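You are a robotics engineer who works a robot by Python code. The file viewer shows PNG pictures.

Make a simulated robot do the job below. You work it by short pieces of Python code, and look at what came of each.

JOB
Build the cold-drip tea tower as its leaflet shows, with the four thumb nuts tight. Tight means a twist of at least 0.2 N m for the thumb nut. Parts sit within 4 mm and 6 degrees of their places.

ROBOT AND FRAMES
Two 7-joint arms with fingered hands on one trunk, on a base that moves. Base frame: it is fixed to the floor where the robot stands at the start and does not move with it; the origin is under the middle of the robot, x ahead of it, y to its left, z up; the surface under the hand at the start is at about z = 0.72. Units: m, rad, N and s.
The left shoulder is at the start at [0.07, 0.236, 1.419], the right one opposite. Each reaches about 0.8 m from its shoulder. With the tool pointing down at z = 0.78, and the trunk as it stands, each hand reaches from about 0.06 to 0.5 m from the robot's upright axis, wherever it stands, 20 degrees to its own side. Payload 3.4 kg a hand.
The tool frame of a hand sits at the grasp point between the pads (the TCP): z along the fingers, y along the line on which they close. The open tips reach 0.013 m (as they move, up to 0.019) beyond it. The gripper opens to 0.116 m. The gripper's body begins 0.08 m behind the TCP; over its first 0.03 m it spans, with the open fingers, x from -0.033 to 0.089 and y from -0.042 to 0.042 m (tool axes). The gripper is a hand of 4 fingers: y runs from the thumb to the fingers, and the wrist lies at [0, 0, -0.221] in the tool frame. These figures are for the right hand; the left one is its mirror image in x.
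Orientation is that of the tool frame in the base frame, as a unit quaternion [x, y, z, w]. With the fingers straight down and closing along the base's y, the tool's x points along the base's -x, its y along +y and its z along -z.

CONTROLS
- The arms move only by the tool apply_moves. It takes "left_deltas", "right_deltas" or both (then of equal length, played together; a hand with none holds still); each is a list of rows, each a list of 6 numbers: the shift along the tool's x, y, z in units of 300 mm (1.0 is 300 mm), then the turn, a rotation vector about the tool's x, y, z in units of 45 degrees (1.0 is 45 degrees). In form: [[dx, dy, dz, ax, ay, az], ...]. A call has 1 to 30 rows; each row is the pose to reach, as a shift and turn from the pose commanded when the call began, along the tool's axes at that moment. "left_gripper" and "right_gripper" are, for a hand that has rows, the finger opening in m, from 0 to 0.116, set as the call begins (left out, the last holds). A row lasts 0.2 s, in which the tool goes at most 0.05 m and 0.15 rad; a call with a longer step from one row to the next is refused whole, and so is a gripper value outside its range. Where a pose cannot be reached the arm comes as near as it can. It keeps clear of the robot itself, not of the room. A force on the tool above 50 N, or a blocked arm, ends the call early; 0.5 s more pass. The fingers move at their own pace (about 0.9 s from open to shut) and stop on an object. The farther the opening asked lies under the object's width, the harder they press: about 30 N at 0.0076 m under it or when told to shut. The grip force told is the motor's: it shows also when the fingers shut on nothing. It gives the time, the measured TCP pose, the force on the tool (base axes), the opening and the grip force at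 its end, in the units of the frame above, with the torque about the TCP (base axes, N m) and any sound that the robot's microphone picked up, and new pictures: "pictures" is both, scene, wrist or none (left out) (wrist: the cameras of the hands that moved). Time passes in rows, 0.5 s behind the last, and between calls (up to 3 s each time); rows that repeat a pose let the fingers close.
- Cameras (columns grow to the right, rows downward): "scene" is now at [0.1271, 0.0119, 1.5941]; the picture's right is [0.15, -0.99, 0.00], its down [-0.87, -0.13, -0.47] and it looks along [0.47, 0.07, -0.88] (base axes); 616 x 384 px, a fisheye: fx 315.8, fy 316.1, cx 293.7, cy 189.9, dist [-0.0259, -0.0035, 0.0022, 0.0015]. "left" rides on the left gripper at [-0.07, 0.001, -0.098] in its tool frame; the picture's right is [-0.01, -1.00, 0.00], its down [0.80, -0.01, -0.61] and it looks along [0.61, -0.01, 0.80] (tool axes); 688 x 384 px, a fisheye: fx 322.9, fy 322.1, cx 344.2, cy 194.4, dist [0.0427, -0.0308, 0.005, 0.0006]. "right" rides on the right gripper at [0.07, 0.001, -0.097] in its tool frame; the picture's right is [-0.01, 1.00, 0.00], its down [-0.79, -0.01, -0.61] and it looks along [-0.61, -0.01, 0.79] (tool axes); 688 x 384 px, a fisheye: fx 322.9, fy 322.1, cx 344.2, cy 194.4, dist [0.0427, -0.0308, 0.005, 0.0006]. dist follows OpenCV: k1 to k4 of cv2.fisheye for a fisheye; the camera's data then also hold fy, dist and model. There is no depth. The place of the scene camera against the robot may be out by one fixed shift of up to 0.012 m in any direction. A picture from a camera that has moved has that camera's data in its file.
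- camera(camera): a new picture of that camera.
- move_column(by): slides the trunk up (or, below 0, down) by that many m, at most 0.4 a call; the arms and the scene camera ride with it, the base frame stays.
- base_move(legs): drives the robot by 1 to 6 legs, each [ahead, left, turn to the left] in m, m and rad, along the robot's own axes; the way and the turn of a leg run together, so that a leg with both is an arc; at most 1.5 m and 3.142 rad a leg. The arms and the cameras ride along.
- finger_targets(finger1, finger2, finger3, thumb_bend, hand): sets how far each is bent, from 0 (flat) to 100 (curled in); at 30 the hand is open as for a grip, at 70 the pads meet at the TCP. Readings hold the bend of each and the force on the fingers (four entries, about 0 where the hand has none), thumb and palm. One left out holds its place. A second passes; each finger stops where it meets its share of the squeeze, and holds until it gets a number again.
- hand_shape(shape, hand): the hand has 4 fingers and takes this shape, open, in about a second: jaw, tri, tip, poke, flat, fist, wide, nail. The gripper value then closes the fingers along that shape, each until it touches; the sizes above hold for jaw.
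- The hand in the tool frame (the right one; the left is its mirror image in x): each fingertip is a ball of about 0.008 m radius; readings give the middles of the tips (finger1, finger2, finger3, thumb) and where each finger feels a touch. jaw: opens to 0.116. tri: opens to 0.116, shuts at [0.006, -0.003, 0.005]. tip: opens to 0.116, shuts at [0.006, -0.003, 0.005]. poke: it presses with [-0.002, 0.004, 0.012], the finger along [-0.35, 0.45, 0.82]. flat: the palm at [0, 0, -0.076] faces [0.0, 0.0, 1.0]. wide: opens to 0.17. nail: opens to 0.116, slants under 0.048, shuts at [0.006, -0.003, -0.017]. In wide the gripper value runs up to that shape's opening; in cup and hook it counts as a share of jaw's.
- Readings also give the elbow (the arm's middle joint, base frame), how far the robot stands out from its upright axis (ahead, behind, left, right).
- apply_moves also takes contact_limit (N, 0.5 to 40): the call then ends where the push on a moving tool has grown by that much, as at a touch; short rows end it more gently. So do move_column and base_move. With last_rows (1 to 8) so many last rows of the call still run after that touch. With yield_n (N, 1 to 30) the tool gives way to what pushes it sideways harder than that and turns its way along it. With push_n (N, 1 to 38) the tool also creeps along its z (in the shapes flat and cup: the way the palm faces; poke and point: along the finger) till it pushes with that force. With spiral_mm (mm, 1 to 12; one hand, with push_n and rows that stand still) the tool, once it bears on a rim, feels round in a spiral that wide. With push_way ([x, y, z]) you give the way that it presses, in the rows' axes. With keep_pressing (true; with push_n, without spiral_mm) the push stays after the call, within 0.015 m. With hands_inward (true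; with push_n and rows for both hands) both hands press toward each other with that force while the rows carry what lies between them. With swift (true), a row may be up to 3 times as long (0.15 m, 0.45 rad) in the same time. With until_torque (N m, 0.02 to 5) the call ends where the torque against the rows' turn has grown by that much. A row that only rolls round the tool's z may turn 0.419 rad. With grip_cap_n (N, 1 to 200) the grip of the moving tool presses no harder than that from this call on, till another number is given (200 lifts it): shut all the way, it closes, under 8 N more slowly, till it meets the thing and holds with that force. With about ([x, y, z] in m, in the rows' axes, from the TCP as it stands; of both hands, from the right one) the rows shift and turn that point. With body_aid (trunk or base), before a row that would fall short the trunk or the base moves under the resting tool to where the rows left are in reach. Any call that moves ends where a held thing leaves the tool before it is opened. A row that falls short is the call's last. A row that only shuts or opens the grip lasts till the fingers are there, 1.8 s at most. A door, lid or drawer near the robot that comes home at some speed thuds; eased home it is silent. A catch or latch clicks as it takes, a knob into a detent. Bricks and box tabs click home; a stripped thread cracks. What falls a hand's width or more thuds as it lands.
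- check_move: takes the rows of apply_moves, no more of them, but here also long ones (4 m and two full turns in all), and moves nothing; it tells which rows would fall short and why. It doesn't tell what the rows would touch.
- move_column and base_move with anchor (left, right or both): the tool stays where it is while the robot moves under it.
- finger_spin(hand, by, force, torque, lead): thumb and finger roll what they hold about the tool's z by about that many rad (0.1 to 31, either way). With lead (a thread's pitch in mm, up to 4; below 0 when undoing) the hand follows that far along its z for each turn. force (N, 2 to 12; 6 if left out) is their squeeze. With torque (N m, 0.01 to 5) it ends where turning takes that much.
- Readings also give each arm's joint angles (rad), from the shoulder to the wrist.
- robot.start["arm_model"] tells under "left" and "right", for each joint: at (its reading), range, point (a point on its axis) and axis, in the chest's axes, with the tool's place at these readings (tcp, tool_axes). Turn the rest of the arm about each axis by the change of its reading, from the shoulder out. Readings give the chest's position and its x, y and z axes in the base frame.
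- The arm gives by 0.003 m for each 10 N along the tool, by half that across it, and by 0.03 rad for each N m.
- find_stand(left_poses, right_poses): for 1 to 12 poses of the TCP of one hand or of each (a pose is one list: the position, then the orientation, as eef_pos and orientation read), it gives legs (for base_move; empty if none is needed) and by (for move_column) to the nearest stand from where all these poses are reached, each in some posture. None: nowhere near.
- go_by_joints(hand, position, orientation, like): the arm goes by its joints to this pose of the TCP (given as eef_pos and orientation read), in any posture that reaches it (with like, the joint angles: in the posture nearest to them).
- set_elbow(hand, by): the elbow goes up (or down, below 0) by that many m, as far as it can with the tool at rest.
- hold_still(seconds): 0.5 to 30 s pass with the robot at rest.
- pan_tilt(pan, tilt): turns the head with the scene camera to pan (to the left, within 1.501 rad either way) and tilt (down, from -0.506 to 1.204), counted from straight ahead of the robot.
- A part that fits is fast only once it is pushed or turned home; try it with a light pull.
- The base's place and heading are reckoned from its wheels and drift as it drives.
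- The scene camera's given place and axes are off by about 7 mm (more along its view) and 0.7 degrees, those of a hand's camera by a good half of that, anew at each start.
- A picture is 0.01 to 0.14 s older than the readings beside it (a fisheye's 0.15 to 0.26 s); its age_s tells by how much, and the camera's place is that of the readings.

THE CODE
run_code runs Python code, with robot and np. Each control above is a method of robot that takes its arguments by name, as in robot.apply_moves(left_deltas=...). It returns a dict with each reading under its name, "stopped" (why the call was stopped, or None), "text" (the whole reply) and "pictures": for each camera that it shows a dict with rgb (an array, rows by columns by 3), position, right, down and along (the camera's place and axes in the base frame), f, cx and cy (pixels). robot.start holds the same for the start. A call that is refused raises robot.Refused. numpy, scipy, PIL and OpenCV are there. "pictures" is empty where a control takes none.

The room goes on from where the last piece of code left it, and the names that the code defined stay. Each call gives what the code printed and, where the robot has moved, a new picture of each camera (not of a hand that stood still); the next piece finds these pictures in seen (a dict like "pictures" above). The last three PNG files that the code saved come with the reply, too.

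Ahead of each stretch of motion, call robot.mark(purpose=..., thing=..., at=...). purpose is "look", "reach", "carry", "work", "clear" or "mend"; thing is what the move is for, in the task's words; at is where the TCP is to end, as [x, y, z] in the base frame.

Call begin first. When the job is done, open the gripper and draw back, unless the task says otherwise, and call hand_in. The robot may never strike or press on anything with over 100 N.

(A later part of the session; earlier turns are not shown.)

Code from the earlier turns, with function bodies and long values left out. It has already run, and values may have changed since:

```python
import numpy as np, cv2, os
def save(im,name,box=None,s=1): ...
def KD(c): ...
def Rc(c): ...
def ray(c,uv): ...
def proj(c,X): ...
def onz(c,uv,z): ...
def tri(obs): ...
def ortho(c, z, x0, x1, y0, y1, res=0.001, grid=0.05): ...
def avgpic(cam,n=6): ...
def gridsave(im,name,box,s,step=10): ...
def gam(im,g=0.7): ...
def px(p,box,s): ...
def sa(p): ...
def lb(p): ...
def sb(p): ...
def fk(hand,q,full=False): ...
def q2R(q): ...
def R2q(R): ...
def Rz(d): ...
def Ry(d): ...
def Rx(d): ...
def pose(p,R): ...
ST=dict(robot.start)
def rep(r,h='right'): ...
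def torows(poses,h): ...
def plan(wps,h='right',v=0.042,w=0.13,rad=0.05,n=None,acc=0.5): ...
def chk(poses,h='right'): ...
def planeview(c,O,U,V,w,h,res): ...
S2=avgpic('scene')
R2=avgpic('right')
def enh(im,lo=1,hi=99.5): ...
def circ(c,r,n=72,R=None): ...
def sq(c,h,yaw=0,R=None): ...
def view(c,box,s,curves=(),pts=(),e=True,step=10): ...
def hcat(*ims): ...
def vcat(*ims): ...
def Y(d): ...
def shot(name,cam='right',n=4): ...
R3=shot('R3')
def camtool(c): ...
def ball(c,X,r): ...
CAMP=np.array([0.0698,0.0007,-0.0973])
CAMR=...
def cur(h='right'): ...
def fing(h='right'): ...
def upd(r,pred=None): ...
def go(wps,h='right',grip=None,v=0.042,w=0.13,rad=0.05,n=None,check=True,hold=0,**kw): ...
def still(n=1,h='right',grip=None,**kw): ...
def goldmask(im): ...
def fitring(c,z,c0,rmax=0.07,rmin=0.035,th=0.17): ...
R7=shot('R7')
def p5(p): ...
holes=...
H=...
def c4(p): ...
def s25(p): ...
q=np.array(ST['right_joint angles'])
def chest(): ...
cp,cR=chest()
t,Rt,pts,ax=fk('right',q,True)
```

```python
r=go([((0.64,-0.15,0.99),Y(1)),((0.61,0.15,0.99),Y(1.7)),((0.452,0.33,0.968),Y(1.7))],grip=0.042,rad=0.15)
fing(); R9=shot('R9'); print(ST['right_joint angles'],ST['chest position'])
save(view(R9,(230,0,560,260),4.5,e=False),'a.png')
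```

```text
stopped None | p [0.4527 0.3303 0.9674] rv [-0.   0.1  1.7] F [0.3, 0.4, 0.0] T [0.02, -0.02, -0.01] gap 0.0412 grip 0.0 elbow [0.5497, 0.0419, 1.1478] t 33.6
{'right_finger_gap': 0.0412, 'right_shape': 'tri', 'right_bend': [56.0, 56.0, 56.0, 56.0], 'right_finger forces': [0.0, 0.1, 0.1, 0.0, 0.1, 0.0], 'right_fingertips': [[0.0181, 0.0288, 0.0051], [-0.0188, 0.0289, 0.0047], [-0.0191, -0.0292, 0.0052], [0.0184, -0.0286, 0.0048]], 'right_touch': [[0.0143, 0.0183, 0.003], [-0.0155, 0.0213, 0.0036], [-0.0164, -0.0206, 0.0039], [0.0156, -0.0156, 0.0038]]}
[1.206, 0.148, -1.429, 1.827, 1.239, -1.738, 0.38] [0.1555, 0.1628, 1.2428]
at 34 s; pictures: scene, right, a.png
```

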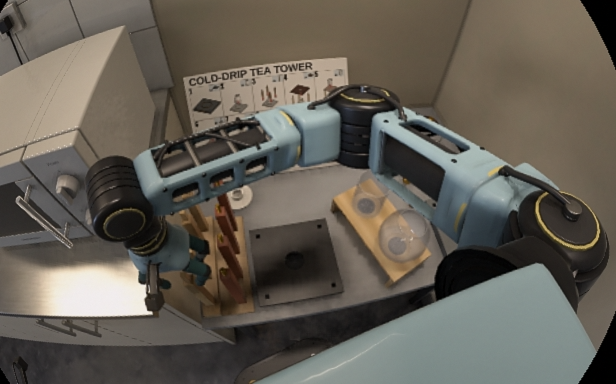

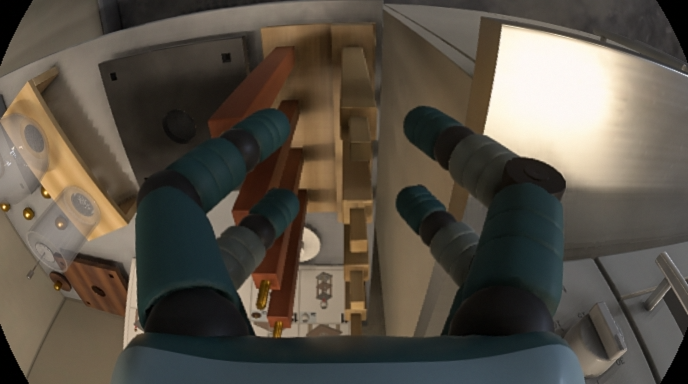

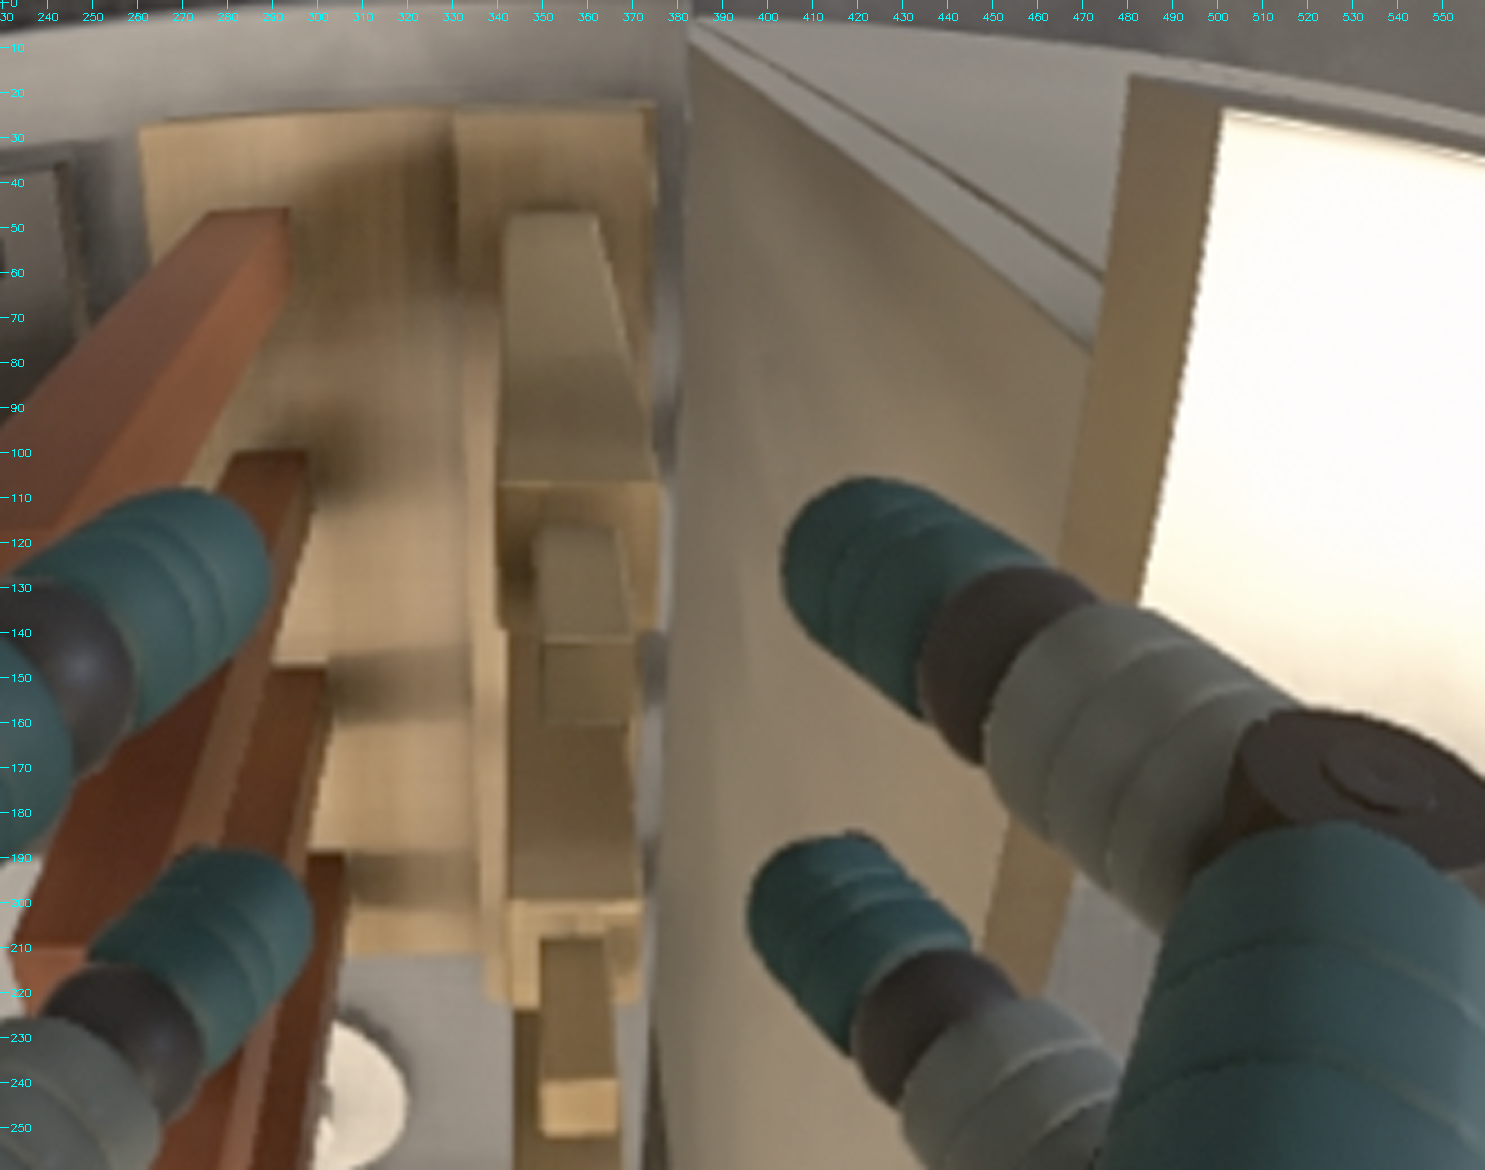

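```python
def totool(c,X): return (np.atleast_2d(X)-c['tcp'])@c['Rt']
def toolcam(c):
    d=dict(c); d['position']=CAMP.copy(); d['right'],d['down'],d['along']=CAMR.T; return d
def onplane(c,uv,P0,n):
    d=ray(c,uv); t=((np.array(P0)-c['position'])@np.array(n))/(d@np.array(n)); return c['position']+d*t[:,None]
TC=toolcam(R9)
for x in (0.028,0.031): print('knuckle',onplane(TC,[(535,173),(566,182),(505,165),(556,184),(523,173)],[x,0,0],[1,0,0]))
def p45(p): return px(p,(230,0),4.5)
# light post 1: near face corners bottom, shoulder; tenon
for z in (0.744,0.748): print('bot',onz(R9,[p45((510,214)),p45((597,214))],z))
for z in (0.9,0.903,0.906): print('sh',onz(R9,[p45((497,483)),p45((660,483)),p45((498,630))],z))
for z in (0.933,0.937): print('top',onz(R9,[p45((541,642)),p45((635,641)),p45((541,722)),p45((628,722))],z))
for z in (0.9,0.903,0.906): print('sh2',onz(R9,[p45((508,902)),p45((642,901)),p45((513,1008))],z))
for z in (0.933,0.937): print('top2',onz(R9,[p45((541,1081)),p45((618,1080)),p45((541,1135)),p45((618,1135))],z))
for z in (0.728,0.732): print('red bot',onz(R9,[p45((210,212)),p45((291,208)),p45((233,452)),p45((305,451))],z))
print('counter',onz(R9,[p45((1222,110)),p45((1140,600)),(484,250)],0.9))
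print('dark holes',onz(R9,[(113.5,76.5),(226.5,58)],0.745))
```

```text
knuckle [[ 0.028   0.0502 -0.0339]
 [ 0.028   0.0584 -0.0379]
 [ 0.028   0.0425 -0.0303]
 [ 0.028   0.0544 -0.0388]
 [ 0.028   0.0464 -0.034 ]]
knuckle [[ 0.031   0.0467 -0.0384]
 [ 0.031   0.0543 -0.0421]
 [ 0.031   0.0395 -0.0351]
 [ 0.031   0.0505 -0.043 ]
 [ 0.031   0.0431 -0.0385]]
bot [[0.4473 0.3291 0.744 ]
 [0.4468 0.3478 0.744 ]]
bot [[0.4465 0.3291 0.748 ]
 [0.446  0.3476 0.748 ]]
sh [[0.4491 0.3285 0.9   ]
 [0.4485 0.3481 0.9   ]
 [0.4691 0.3289 0.9   ]]
sh [[0.4479 0.3285 0.903 ]
 [0.4473 0.3477 0.903 ]
 [0.4676 0.3289 0.903 ]]
sh [[0.4467 0.3285 0.906 ]
 [0.4461 0.3474 0.906 ]
 [0.466  0.329  0.906 ]]
top [[0.4532 0.3335 0.933 ]
 [0.4528 0.343  0.933 ]
 [0.4627 0.3338 0.933 ]
 [0.4625 0.343  0.933 ]]
top [[0.4511 0.3334 0.937 ]
 [0.4507 0.3426 0.937 ]
 [0.4603 0.3337 0.937 ]
 [0.4601 0.3425 0.937 ]]
sh2 [[0.513  0.331  0.9   ]
 [0.5124 0.3503 0.9   ]
 [0.5337 0.3322 0.9   ]]
sh2 [[0.5107 0.331  0.903 ]
 [0.5101 0.35   0.903 ]
 [0.531  0.3321 0.903 ]]
sh2 [[0.5083 0.331  0.906 ]
 [0.5077 0.3496 0.906 ]
 [0.5282 0.3321 0.906 ]]
top2 [[0.5162 0.3355 0.933 ]
 [0.5158 0.3454 0.933 ]
 [0.5264 0.3359 0.933 ]
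 [0.5262 0.3461 0.933 ]]
top2 [[0.5121 0.3353 0.937 ]
 [0.5118 0.3449 0.937 ]
 [0.522  0.3357 0.937 ]
 [0.5219 0.3456 0.937 ]]
red bot [[0.4495 0.2604 0.728 ]
 [0.4491 0.2793 0.728 ]
 [0.5098 0.2623 0.728 ]
 [0.5097 0.2802 0.728 ]]
red bot [[0.4488 0.2612 0.732 ]
 [0.4483 0.2799 0.732 ]
 [0.5083 0.2631 0.732 ]
 [0.5082 0.2808 0.732 ]]
counter [[0.3962 0.4103 0.9   ]
 [0.4607 0.4131 0.9   ]
 [0.5615 0.4443 0.9   ]]
dark holes [[0.4607 0.0633 0.745 ]
 [0.4553 0.2113 0.745 ]]
at 34 s; pictures: none, as the robot has not moved
```

```python
robot.mark(purpose='reach',thing='lower post 1',at=[0.4375,0.3367,0.892])
r=go([((0.4375,0.3367,0.945),Y(2)),((0.4375,0.3367,0.892),Y(2))],grip=0.036,v=0.022,rad=0.015)
r=still(1,grip=0.010,grip_cap_n=200); fing(); R10=shot('R10')
save(view(R10,(250,0,450,260),4.5,e=False),'a.png')
```

```text
stopped None | p [0.4374 0.3359 0.8914] rv [-0.1  0.   2.1] F [0.0, -0.1, 0.0] T [0.02, 0.0, -0.03] gap 0.0344 grip 0.1 elbow [0.5334, 0.0446, 1.1162] t 35.6
stopped None | p [0.4372 0.3356 0.8908] rv [-0.1  0.1  2.1] F [0.2, -0.7, -0.8] T [-0.05, 0.03, 0.01] gap 0.0133 grip 13.9 elbow [0.5327, 0.046, 1.1178] t 37.1
{'right_finger_gap': 0.0133, 'right_shape': 'tri', 'right_bend': [73.0, 65.0, 65.0, 67.0], 'right_finger forces': [0.1, 14.0, 13.8, 0.0, 0.0, 0.0], 'right_fingertips': [[0.0191, 0.0048, 0.0002], [-0.0186, 0.0154, 0.0037], [-0.0181, -0.0151, 0.0043], [0.0193, -0.0076, 0.0009]], 'right_touch': [None, [-0.0189, 0.0099, 0.0044], [-0.0189, -0.0094, 0.0045], None]}
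at 37 s; pictures: scene, right, a.png
```

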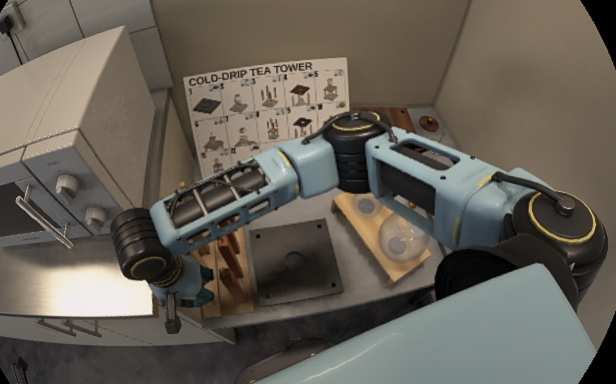

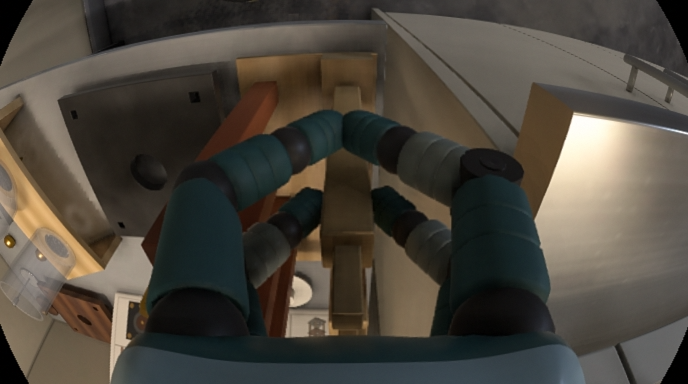

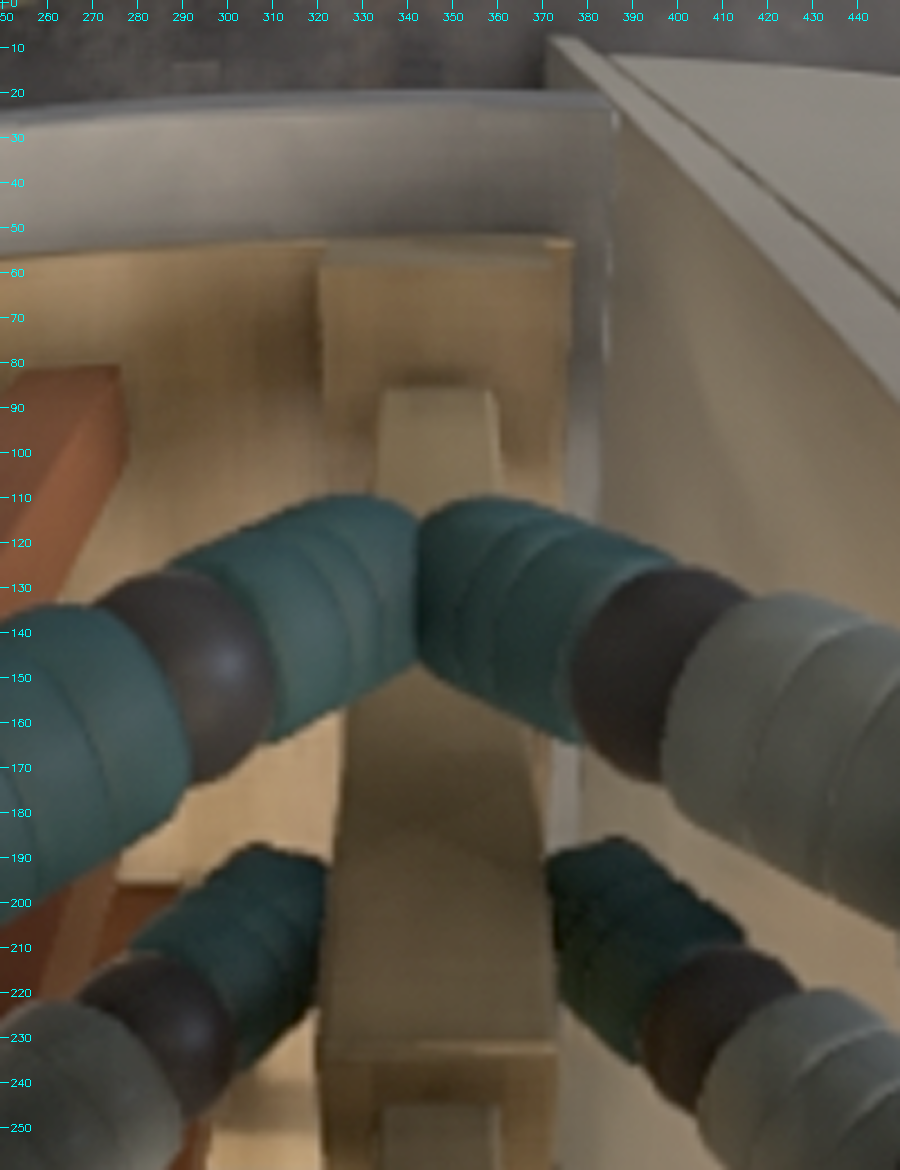

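```python
robot.mark(purpose='carry',thing='lower post 1',at=[0.60,-0.405,0.893])
p,R=cur()
r=go([(p+[0,0,0.045],R)],v=0.006,contact_limit=8); fing(); R11=shot('R11'); S11=shot('S11','scene')
save(hcat(view(R11,(300,30,400,130),8,e=False),view(R10,(300,30,400,130),8,e=False)),'a.png')
gridsave(gam(S11['rgb']),'b.png',(150,240,270,330),8)
```

```text
stopped None | p [0.4371 0.3359 0.936 ] rv [-0.2  0.1  2.1] F [0.1, -0.4, -1.2] T [0.02, 0.05, 0.02] gap 0.0129 grip 12.2 elbow [0.5428, 0.0454, 1.1333] t 39.8
{'right_finger_gap': 0.0129, 'right_shape': 'tri', 'right_bend': [72.0, 65.0, 65.0, 67.0], 'right_finger forces': [0.0, 11.0, 11.0, 0.1, 0.0, 0.1], 'right_fingertips': [[0.0182, 0.0057, 0.001], [-0.0186, 0.0154, 0.0037], [-0.0181, -0.0151, 0.0043], [0.0193, -0.0076, 0.0009]], 'right_touch': [None, [-0.0196, 0.01, 0.0034], [-0.0188, -0.0101, 0.0045], None]}
at 40 s; pictures: scene, right, a.png, b.png
```

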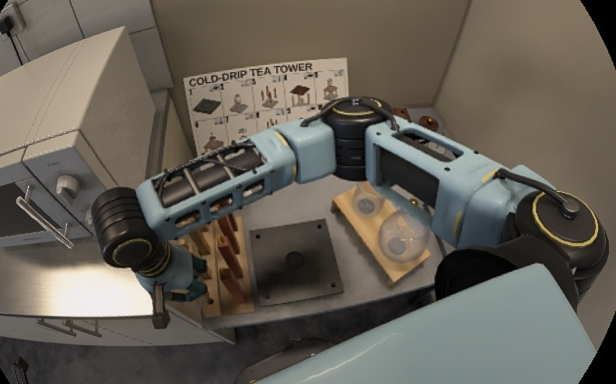

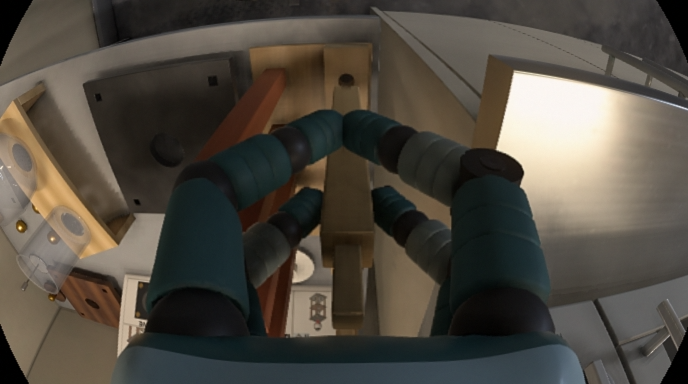

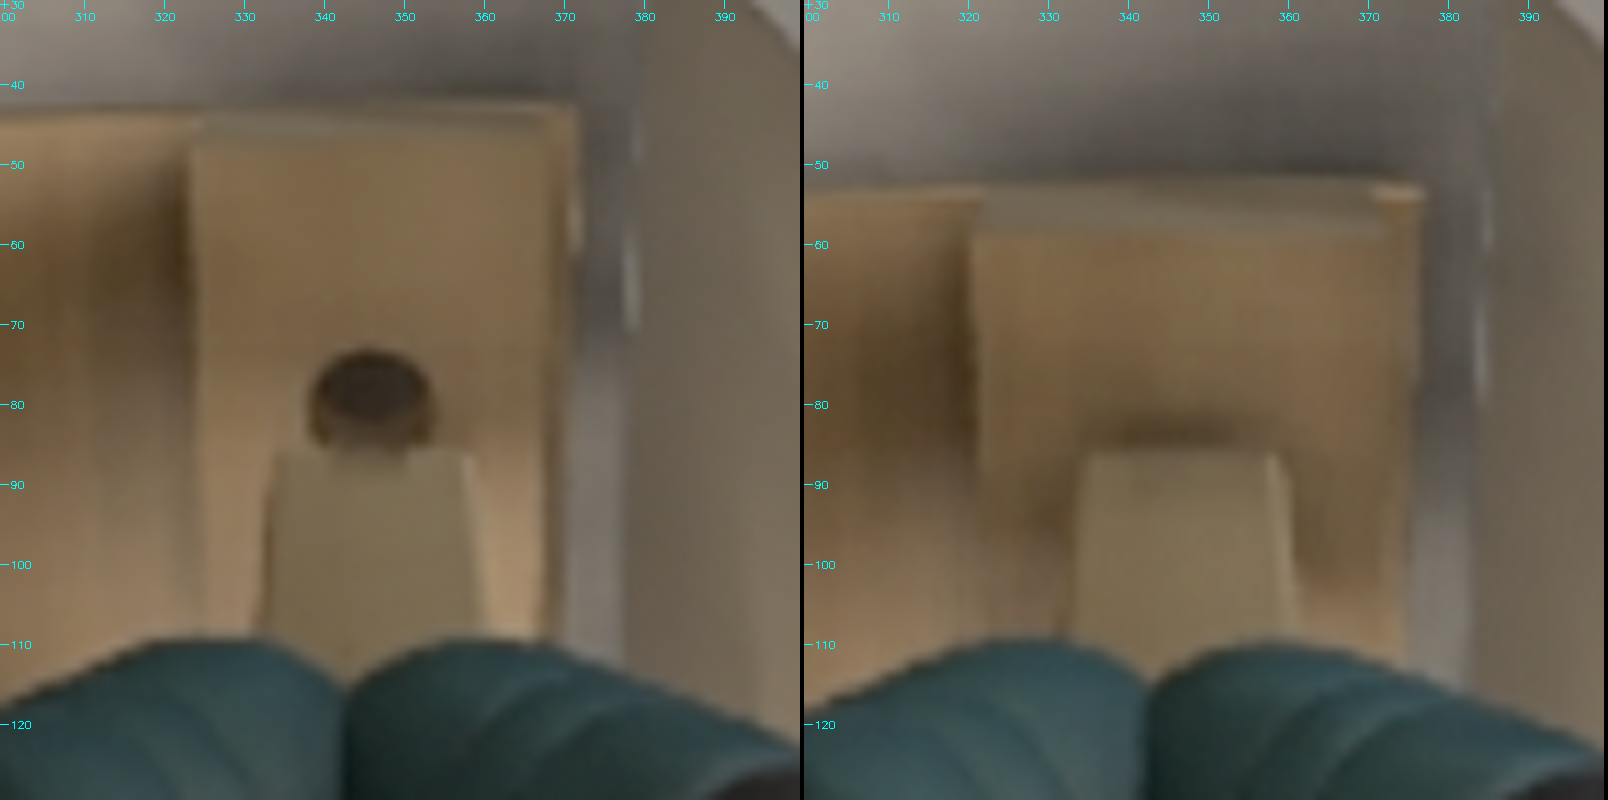

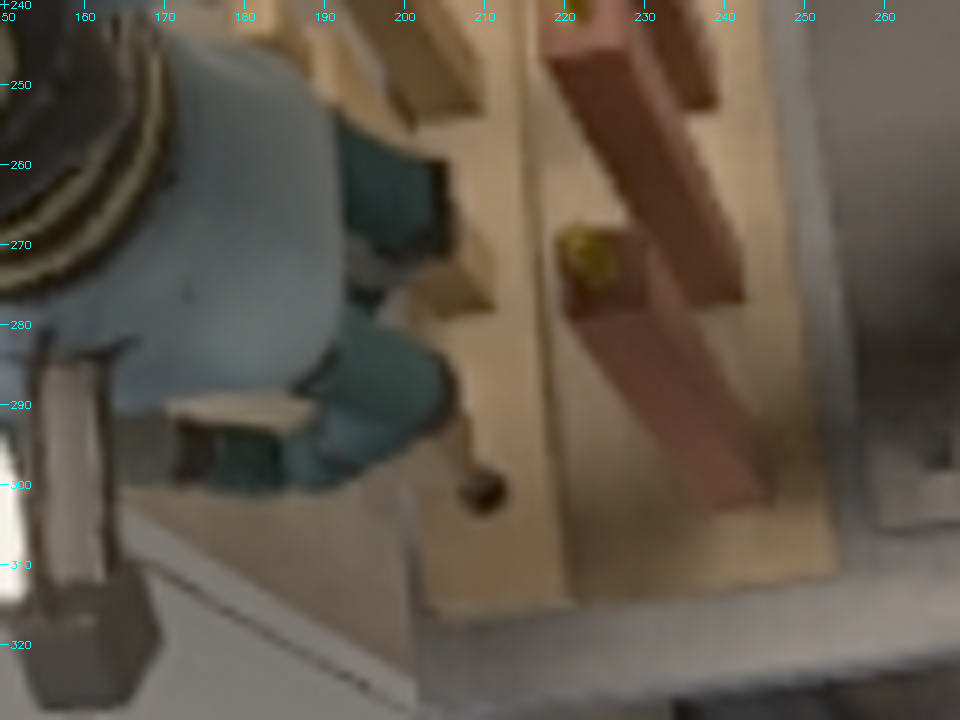

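```python
TC=toolcam(R11)
b=onplane(TC,[(334.2,85.7),(358.6,85.7)],[0,0,0.145],[0,0,1]); print('shaft bottom',b)
print('tenon tip',onplane(TC,[(340.3,82.5),(350.5,82.5)],[b[0,0]-0.00475,0,0],[1,0,0]))
print('shoulder',onplane(TC,[(320.3,232.3),(372.8,232.3)],[0,0,-0.014],[0,0,1]))
print('rack hole',onz(R11,[(338,80.5),(353.8,80.5),(346,73)],0.746))
HOLE={'NR':np.array([0.4690,-0.4115]),'NL':np.array([0.4636,-0.2636]),'FR':np.array([0.6168,-0.4062]),'FL':np.array([0.6117,-0.2583])}
off=0.019*np.array([np.cos(0.036),np.sin(0.036)])
t=HOLE['FR']-off
wps=[((0.4371,0.336,1.125),Y(2)),((0.60,0.18,1.135),Y(2)),((0.68,-0.12,1.10),Y(2)),((t[0]+0.01,t[1]+0.01,1.04),Y(2)),((t[0],t[1],0.945),Y(2.1))]
print(chk(plan(wps,rad=[0.02,0.15,0.15,0.06])))
r=go(wps,rad=[0.02,0.15,0.15,0.06]); R12=shot('R12'); fing()
save(view(R12,(300,30,400,130),10,e=False),'a.png')
```

```text
shaft bottom [[-0.0094 -0.008   0.145 ]
 [-0.0095  0.0109  0.145 ]]
tenon tip [[-0.0141 -0.0036  0.1681]
 [-0.0141  0.005   0.1679]]
shoulder [[-0.0109 -0.0087 -0.014 ]
 [-0.0111  0.0101 -0.014 ]]
rack hole [[0.4563 0.3305 0.746 ]
 [0.4559 0.3449 0.746 ]
 [0.4489 0.3375 0.746 ]]
every row is in reach
stopped None | p [ 0.5949 -0.4072  0.946 ] rv [0.2 0.  1.7] F [0.6, -0.3, -0.8] T [0.0, -0.02, 0.01] gap 0.013 grip 11.2 elbow [0.3151, -0.3113, 1.2437] t 46.7
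{'right_finger_gap': 0.013, 'right_shape': 'tri', 'right_bend': [72.0, 65.0, 65.0, 67.0], 'right_finger forces': [0.0, 10.1, 10.2, 0.0, 0.0, 0.1], 'right_fingertips': [[0.0182, 0.0057, 0.001], [-0.0186, 0.0154, 0.0037], [-0.0181, -0.0151, 0.0043], [0.0192, -0.007, 0.001]], 'right_touch': [None, [-0.0188, 0.0106, 0.004], [-0.0184, -0.0102, 0.004], None]}
at 47 s; pictures: scene, right, a.png
```

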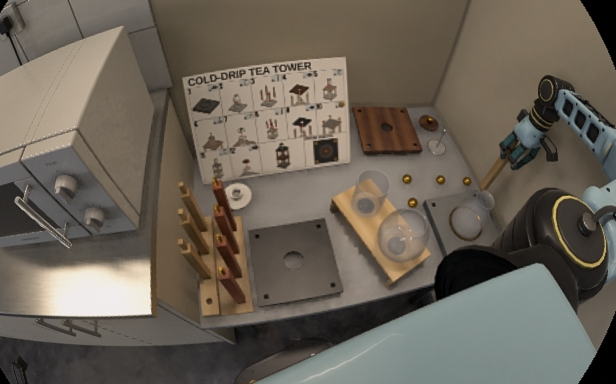

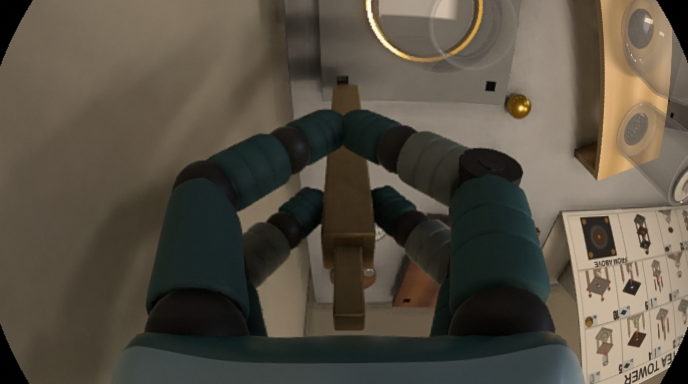

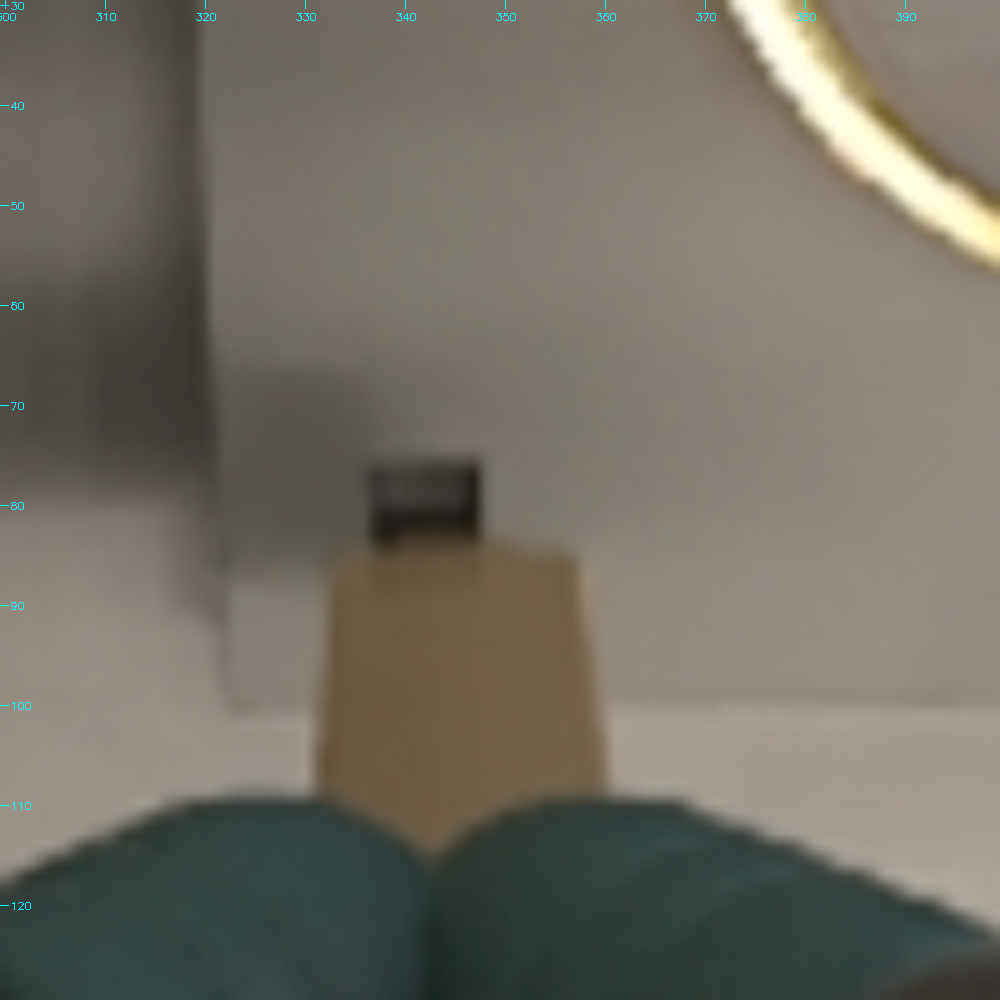

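```python
from scipy.ndimage import map_coordinates, gaussian_filter1d
def edge(c,p0,p1,wid=2,ch=None,sign=0):
    im=c['rgb'].astype(float)
    im=im.mean(2) if ch is None else im@np.array(ch,float)
    p0=np.array(p0,float);p1=np.array(p1,float);L=np.linalg.norm(p1-p0);d=(p1-p0)/L;nn=np.array([-d[1],d[0]])
    ts=np.arange(0,L,0.05);ws=np.linspace(-wid,wid,9)
    Pp=p0+ts[:,None,None]*d+ws[None,:,None]*nn
    pr=map_coordinates(im,[Pp[...,1],Pp[...,0]],order=3,mode='nearest').mean(1)
    g=gaussian_filter1d(pr,10,order=1,mode='nearest'); g=np.abs(g) if sign==0 else g*sign
    return p0+ts[np.argmax(g)]*d
WOOD=(1,0,-1)
c=R12
hl=edge(c,(333,79),(340,79),1.5);hr=edge(c,(344,79),(351,79),1.5);ht=edge(c,(342,72),(342,78),3,sign=-1)
pl=edge(c,(328,90),(337,90),2,WOOD);pr=edge(c,(353,90),(362,90),2,WOOD);pb=edge(c,(354.5,81),(354.5,89),1.5,WOOD);pb2=edge(c,(334.6,81),(334.6,89),0.7,WOOD);pt=edge(c,(343,80),(343,87),2,WOOD)
print(hl,hr,ht,pl,pr,pb,pb2,pt)
zc=c['position'][2]; ex=Rz(2.1)[:,0];ey=Rz(2.1)[:,1]
Hn=onz(c,[((hl[0]+hr[0])/2,ht[1])],0.747)[0]; Hc=Hn+0.00525*ex
Pn=onz(c,[((pl[0]+pr[0])/2-0.1,(pb[1]+pb2[1])/2)],zc-0.2423)[0]; Pc=Pn+0.0095*ex
print('hole',Hc,'w',np.linalg.norm(np.diff(onz(c,[hl,hr],0.747),axis=0)),'post',Pc,'d',Hc-Pc)
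print('FL',onz(c,[(490.5,86.5)],0.747), 'shoulder',onz(c,[(320.7,232.3),(373.3,232.3)],zc-0.0833))
```

```text
[336.4  79. ] [347.7  79. ] [342.    75.45] [332.4  90. ] [359.1  90. ] [354.5   85.15] [334.6  84.6] [343.    83.75]
hole [ 0.6161 -0.4076  0.747 ] w 0.010548287583053461 post [ 0.6123 -0.4047  0.8007] d [ 0.0038 -0.003  -0.0537]
FL [[ 0.6121 -0.26    0.747 ]] shoulder [[ 0.6051 -0.415   0.9597]
 [ 0.6048 -0.3961  0.9597]]
at 47 s; pictures: none, as the robot has not moved
```

```python
p,R=cur()
r=go([(p+[0.0038,-0.003,-0.02],R),(p+[0.0038,-0.003,-0.031],R)],v=0.015); R13=shot('R13')
save(view(R13,(315,60,375,115),16,e=False,step=5),'a.png')
```

```text
stopped None | p [ 0.5986 -0.4102  0.9145] rv [0.1 0.  1.7] F [0.0, -0.2, -0.1] T [0.03, 0.04, 0.02] gap 0.013 grip 10.8 elbow [0.3281, -0.3137, 1.2396] t 48.2
at 48 s; pictures: scene, right, a.png
```

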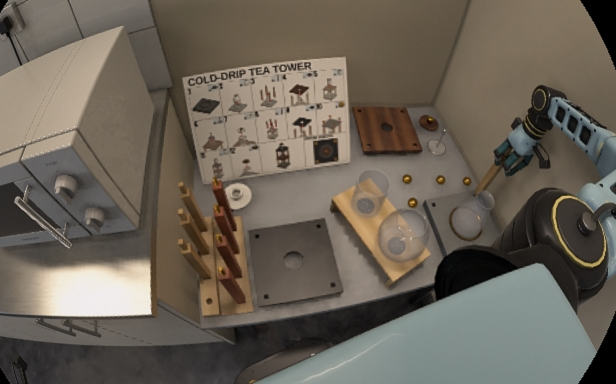

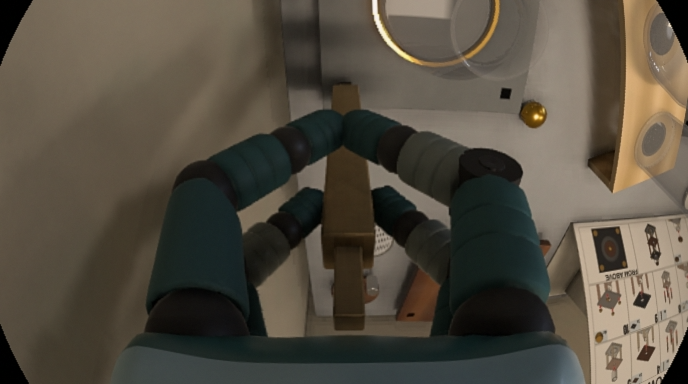

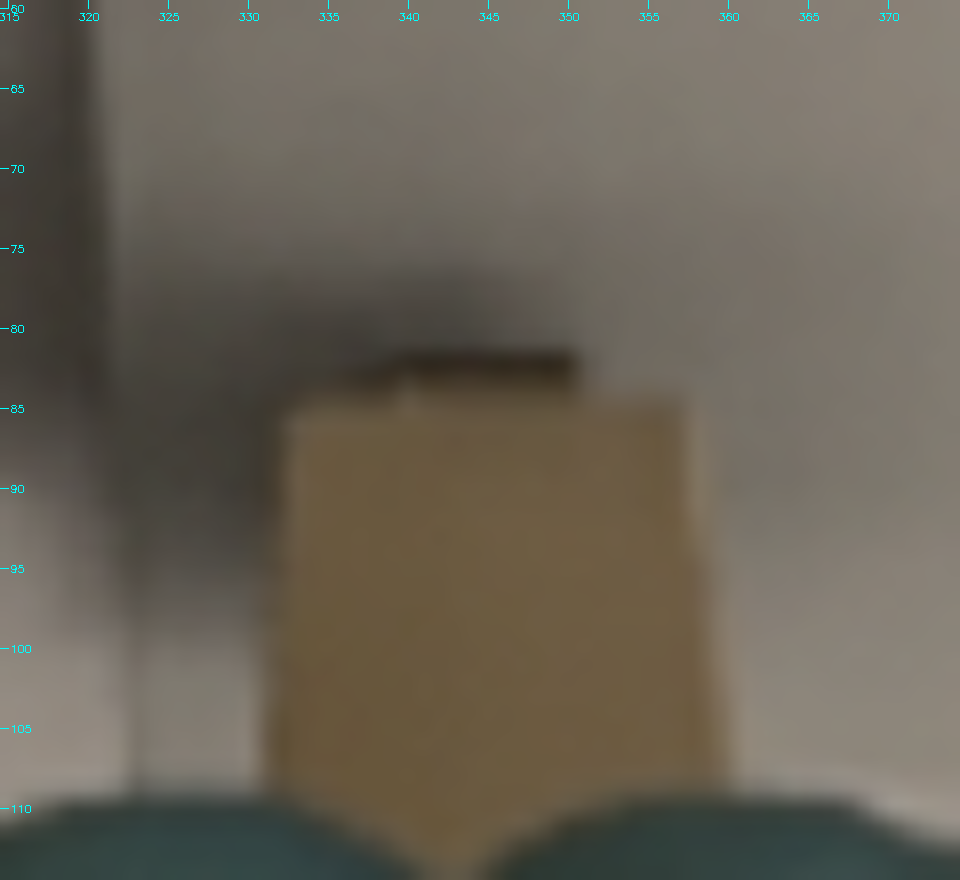

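```python
p,R=cur()
r=go([(p+[0,0,-0.028],R)],v=0.003,contact_limit=4); R14=shot('R14'); fing(); print([l for l in r['text'].split('\n') if 'sound' in l or 'heard' in l])
save(view(R14,(315,60,375,115),16,e=False,step=5),'a.png')
```

```text
stopped stopped in row 12 (right hand): the force on the tool changed by as much as was asked; the commanded pose now lies on the row's line, as far along as the tool got | p [ 0.5995 -0.4102  0.8909] rv [ 0.1 -0.1  1.8] F [-0.3, -0.7, 2.0] T [0.0, -0.05, -0.01] gap 0.0131 grip 12.0 elbow [0.3358, -0.3106, 1.2316] t 51.0
{'right_finger_gap': 0.0131, 'right_shape': 'tri', 'right_bend': [73.0, 65.0, 65.0, 67.0], 'right_finger forces': [0.1, 11.7, 11.9, 0.0, 0.1, 0.0], 'right_fingertips': [[0.0192, 0.0039, -0.0001], [-0.0186, 0.0154, 0.0037], [-0.0181, -0.0151, 0.0043], [0.0192, -0.007, 0.001]], 'right_touch': [None, [-0.0187, 0.0102, 0.0035], [-0.0197, -0.0096, 0.0042], None]}
[]
at 51 s; pictures: scene, right, a.png
```

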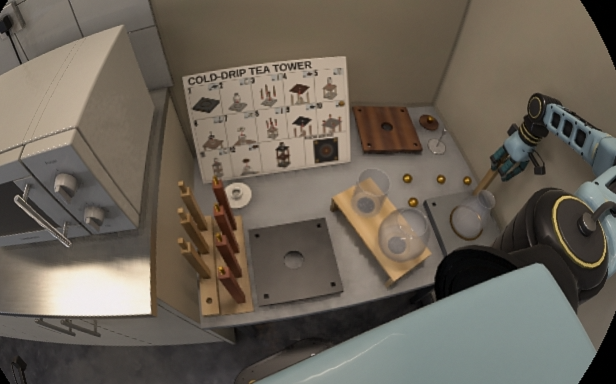

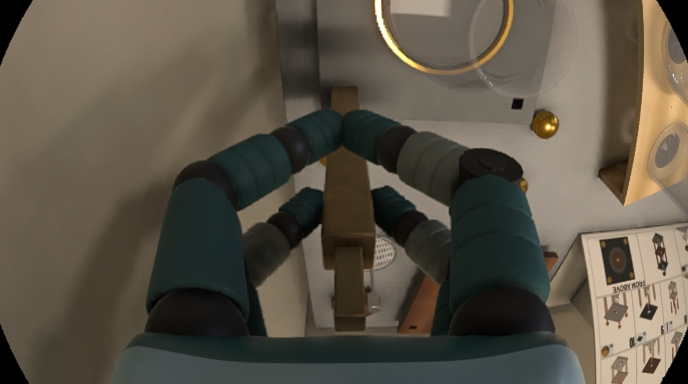

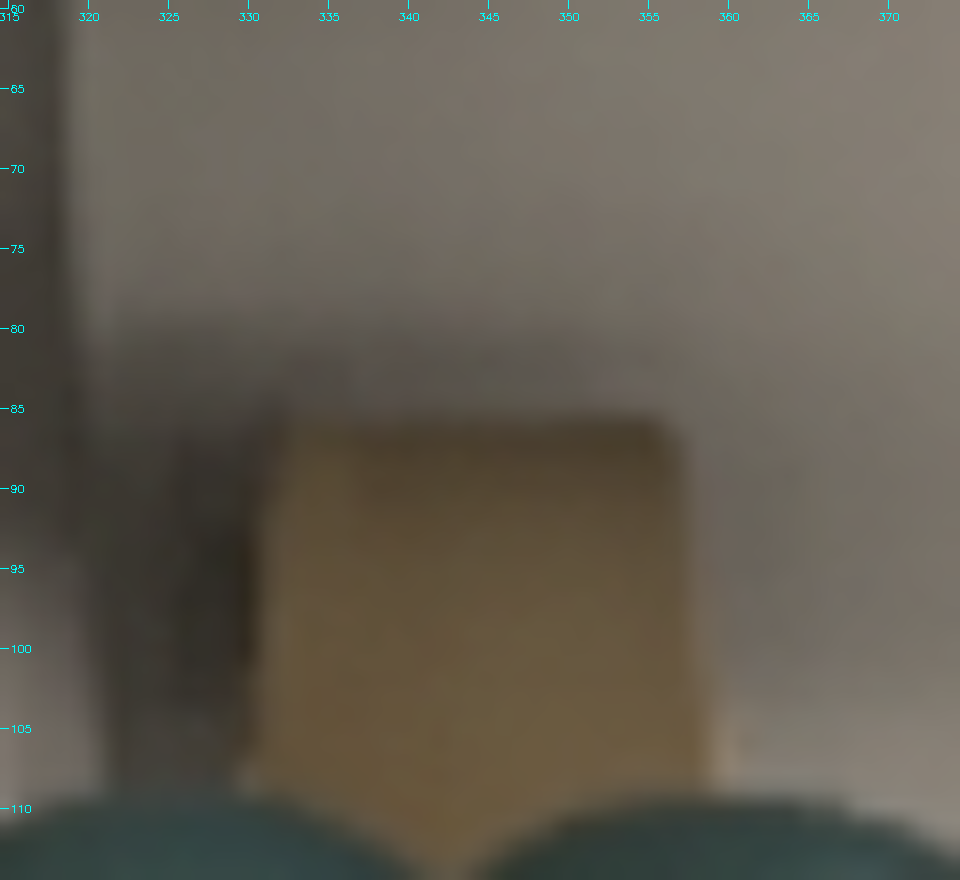

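```python
robot.mark(purpose='work',thing='lower post 1',at=[0.599,-0.41,0.889])
p,R=cur()
r=go([(p+[0,0,-0.004],R)],v=0.0015,contact_limit=8); R15=shot('R15'); fing(); print(r['text'][:200])
for c in (R14,R15): print(onz(c,[(517,104)],0.747), edge(c,(345,81),(345,90),4), edge(c,(345,226),(345,238),8),edge(c,(517,94),(517,102),2))
```

```text
stopped None | p [ 0.5991 -0.4103  0.8883] rv [ 0.  -0.2  1.7] F [0.0, -0.5, 7.6] T [0.03, -0.16, 0.01] gap 0.0131 grip 12.5 elbow [0.3358, -0.3106, 1.2316] t 52.3
{'right_finger_gap': 0.0131, 'right_shape': 'tri', 'right_bend': [73.0, 66.0, 65.0, 68.0], 'right_finger forces': [0.0, 12.8, 13.4, 0.0, 0.1, 0.0], 'right_fingertips': [[0.0193, 0.0045, -0.0001], [-0.0186, 0.0154, 0.0037], [-0.0181, -0.0151, 0.0043], [0.0192, -0.007, 0.001]], 'right_touch': [None, [-0.0182, 0.0093, 0.0042], [-0.019, -0.0096, 0.0043], None]}
clock: 52.3
left_eef_pos: [0.2019, 0.6248, 0.8894]
left_orientation: [-0.177, 0.984, -0.001, -0.001]
left_wrist_force: [-0.2, -0.2, -0.5]
left_ft_torque: [0.02, 0.0, 0.05]
left_finger_gap: 0.1161
left
[[ 0.6137 -0.2623  0.747 ]] [345.   85.5] [345.  237.2] [517.   98.1]
[[ 0.6137 -0.2641  0.747 ]] [345.    85.55] [345.   237.25] [517.    99.35]
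at 52 s; pictures: scene
```

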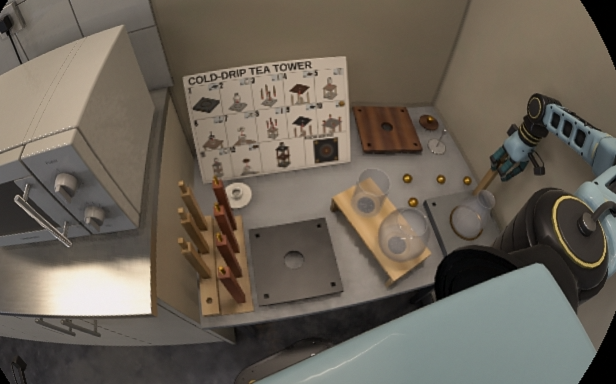

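```python
def feats(c):
    return np.array([edge(c,(508,104),(516,104),2)[0],edge(c,(519,104),(527,104),2)[0],edge(c,(517,94),(517,102),2)[1],edge(c,(517,106),(517,114),2)[1],edge(c,(312,30),(324,30),6,sign=1)[0],edge(c,(440,115),(440,126),15)[1],edge(c,(445,72),(445,80),4,WOOD)[1],edge(c,(352,95),(362,95),2,WOOD)[0],edge(c,(345,320),(345,334),6)[1]])
print(feats(R14));print(feats(R15)); print(R14['position'],R15['position'],R14['along'],R15['along'])
save(hcat(view(R14,(305,60,385,125),9,e=False,step=5),view(R15,(305,60,385,125),9,e=False,step=5)),'a.png')
S15=shot('S15','scene'); gridsave(gam(S15['rgb']),'b.png',(440,140,530,230),10)
```

```text
[511.6  522.2   98.1  109.05 317.1  120.6   74.4  358.1  331.25]
[511.55 521.95  99.35 109.   316.3  120.55  74.3  357.65 332.4 ]
[ 0.5295 -0.4112  0.9874] [ 0.5287 -0.4117  0.9861] [ 0.6088  0.0135 -0.7932] [ 0.6112  0.0107 -0.7914]
at 52 s; pictures: a.png, b.png
```

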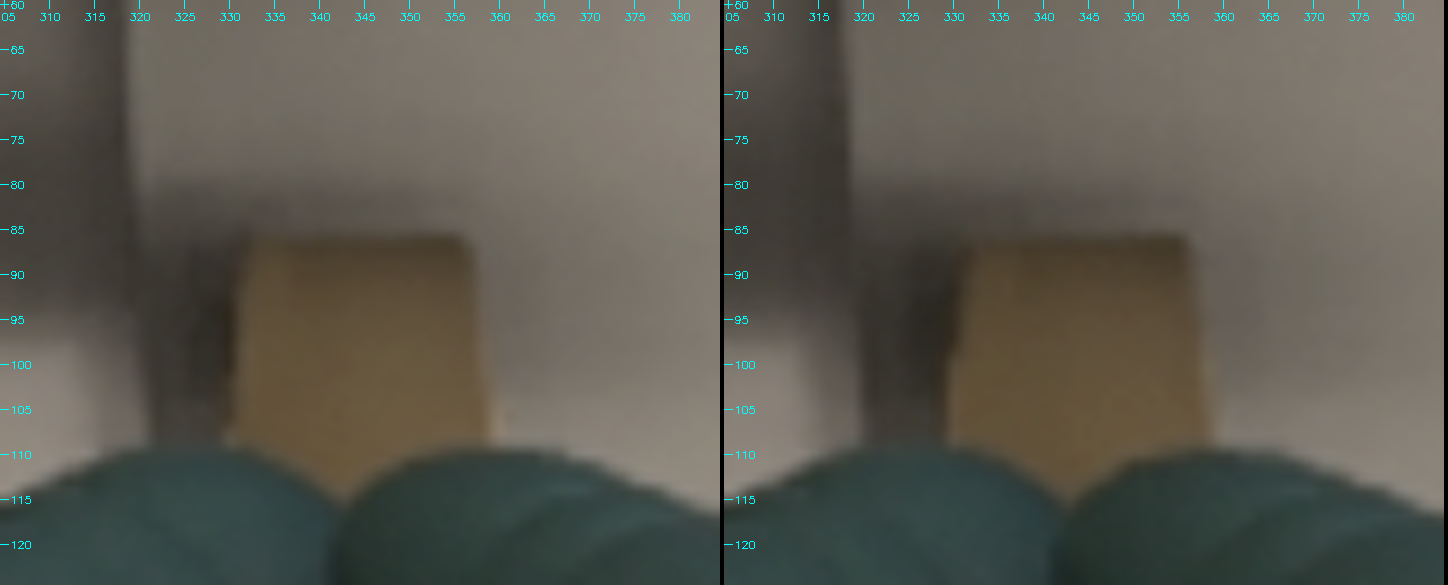

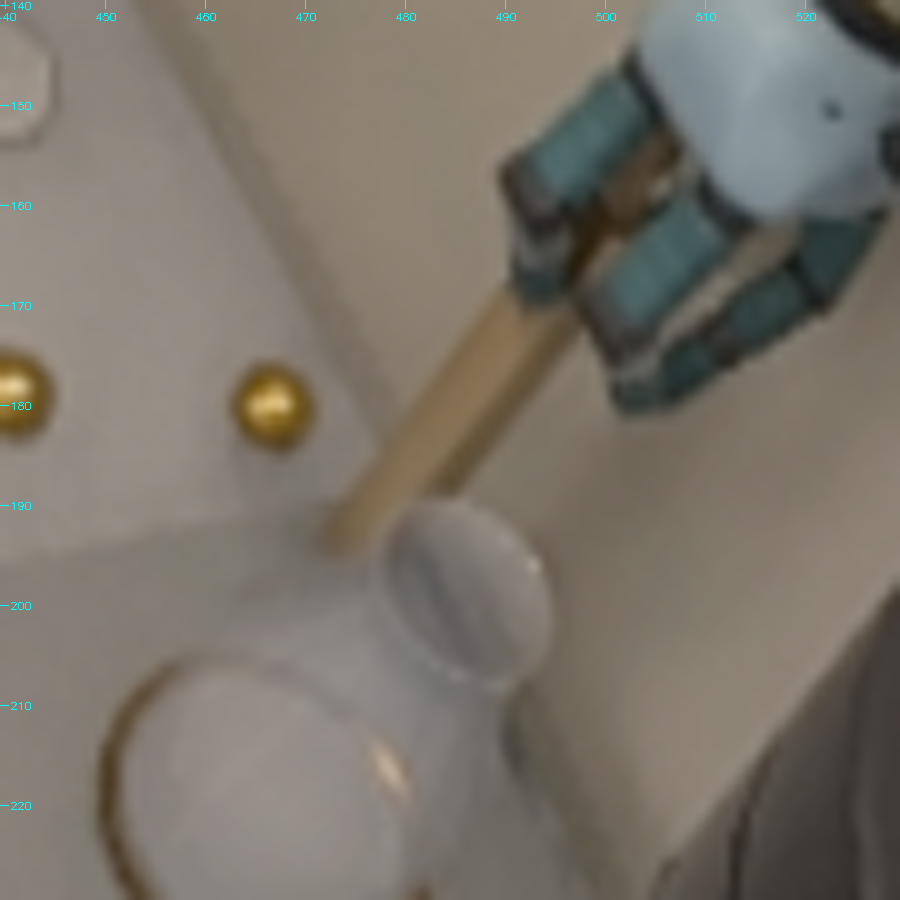

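```python
POST={'FR':np.array([0.5992,-0.4102])+off}
def leave_and_fetch(tgt,name,zt=0.892,via=None,zc=0.99,yaw=2):
    p,R=cur()
    robot.mark(purpose='clear',thing='post just set',at=[float(p[0]),float(p[1]),zc])
    still(1,grip=0.036)
    robot.mark(purpose='reach',thing=name,at=[float(tgt[0]),float(tgt[1]),zt])
    p,R=cur()
    wps=[((p[0],p[1],zc),Y(yaw)),((0.66,-0.15,zc+0.005),Y(yaw)),((0.63,0.14,1.0),Y(yaw)),((tgt[0],tgt[1],0.99),Y(yaw)),((tgt[0],tgt[1],zt),Y(yaw))]
    return go(wps,rad=[0.03,0.15,0.15,0.03])
r=leave_and_fetch((0.4988,0.338),'lower post 2'); R16=shot('R16')
save(view(R16,(270,50,430,340),3.5,e=False),'a.png')
```

```text
stopped None | p [ 0.5988 -0.4102  0.8889] rv [ 0.  -0.2  1.6] F [-0.7, 0.3, 0.9] T [0.0, 0.01, 0.0] gap 0.0361 grip 0.0 elbow [0.3358, -0.3106, 1.2316] t 54.2
stopped None | p [0.4968 0.3353 0.8908] rv [0.1 0.1 2.1] F [-0.4, 0.5, -0.7] T [-0.01, -0.02, -0.04] gap 0.0362 grip 0.1 elbow [0.5551, 0.0399, 1.168] t 60.7
at 61 s; pictures: scene, right, a.png
```

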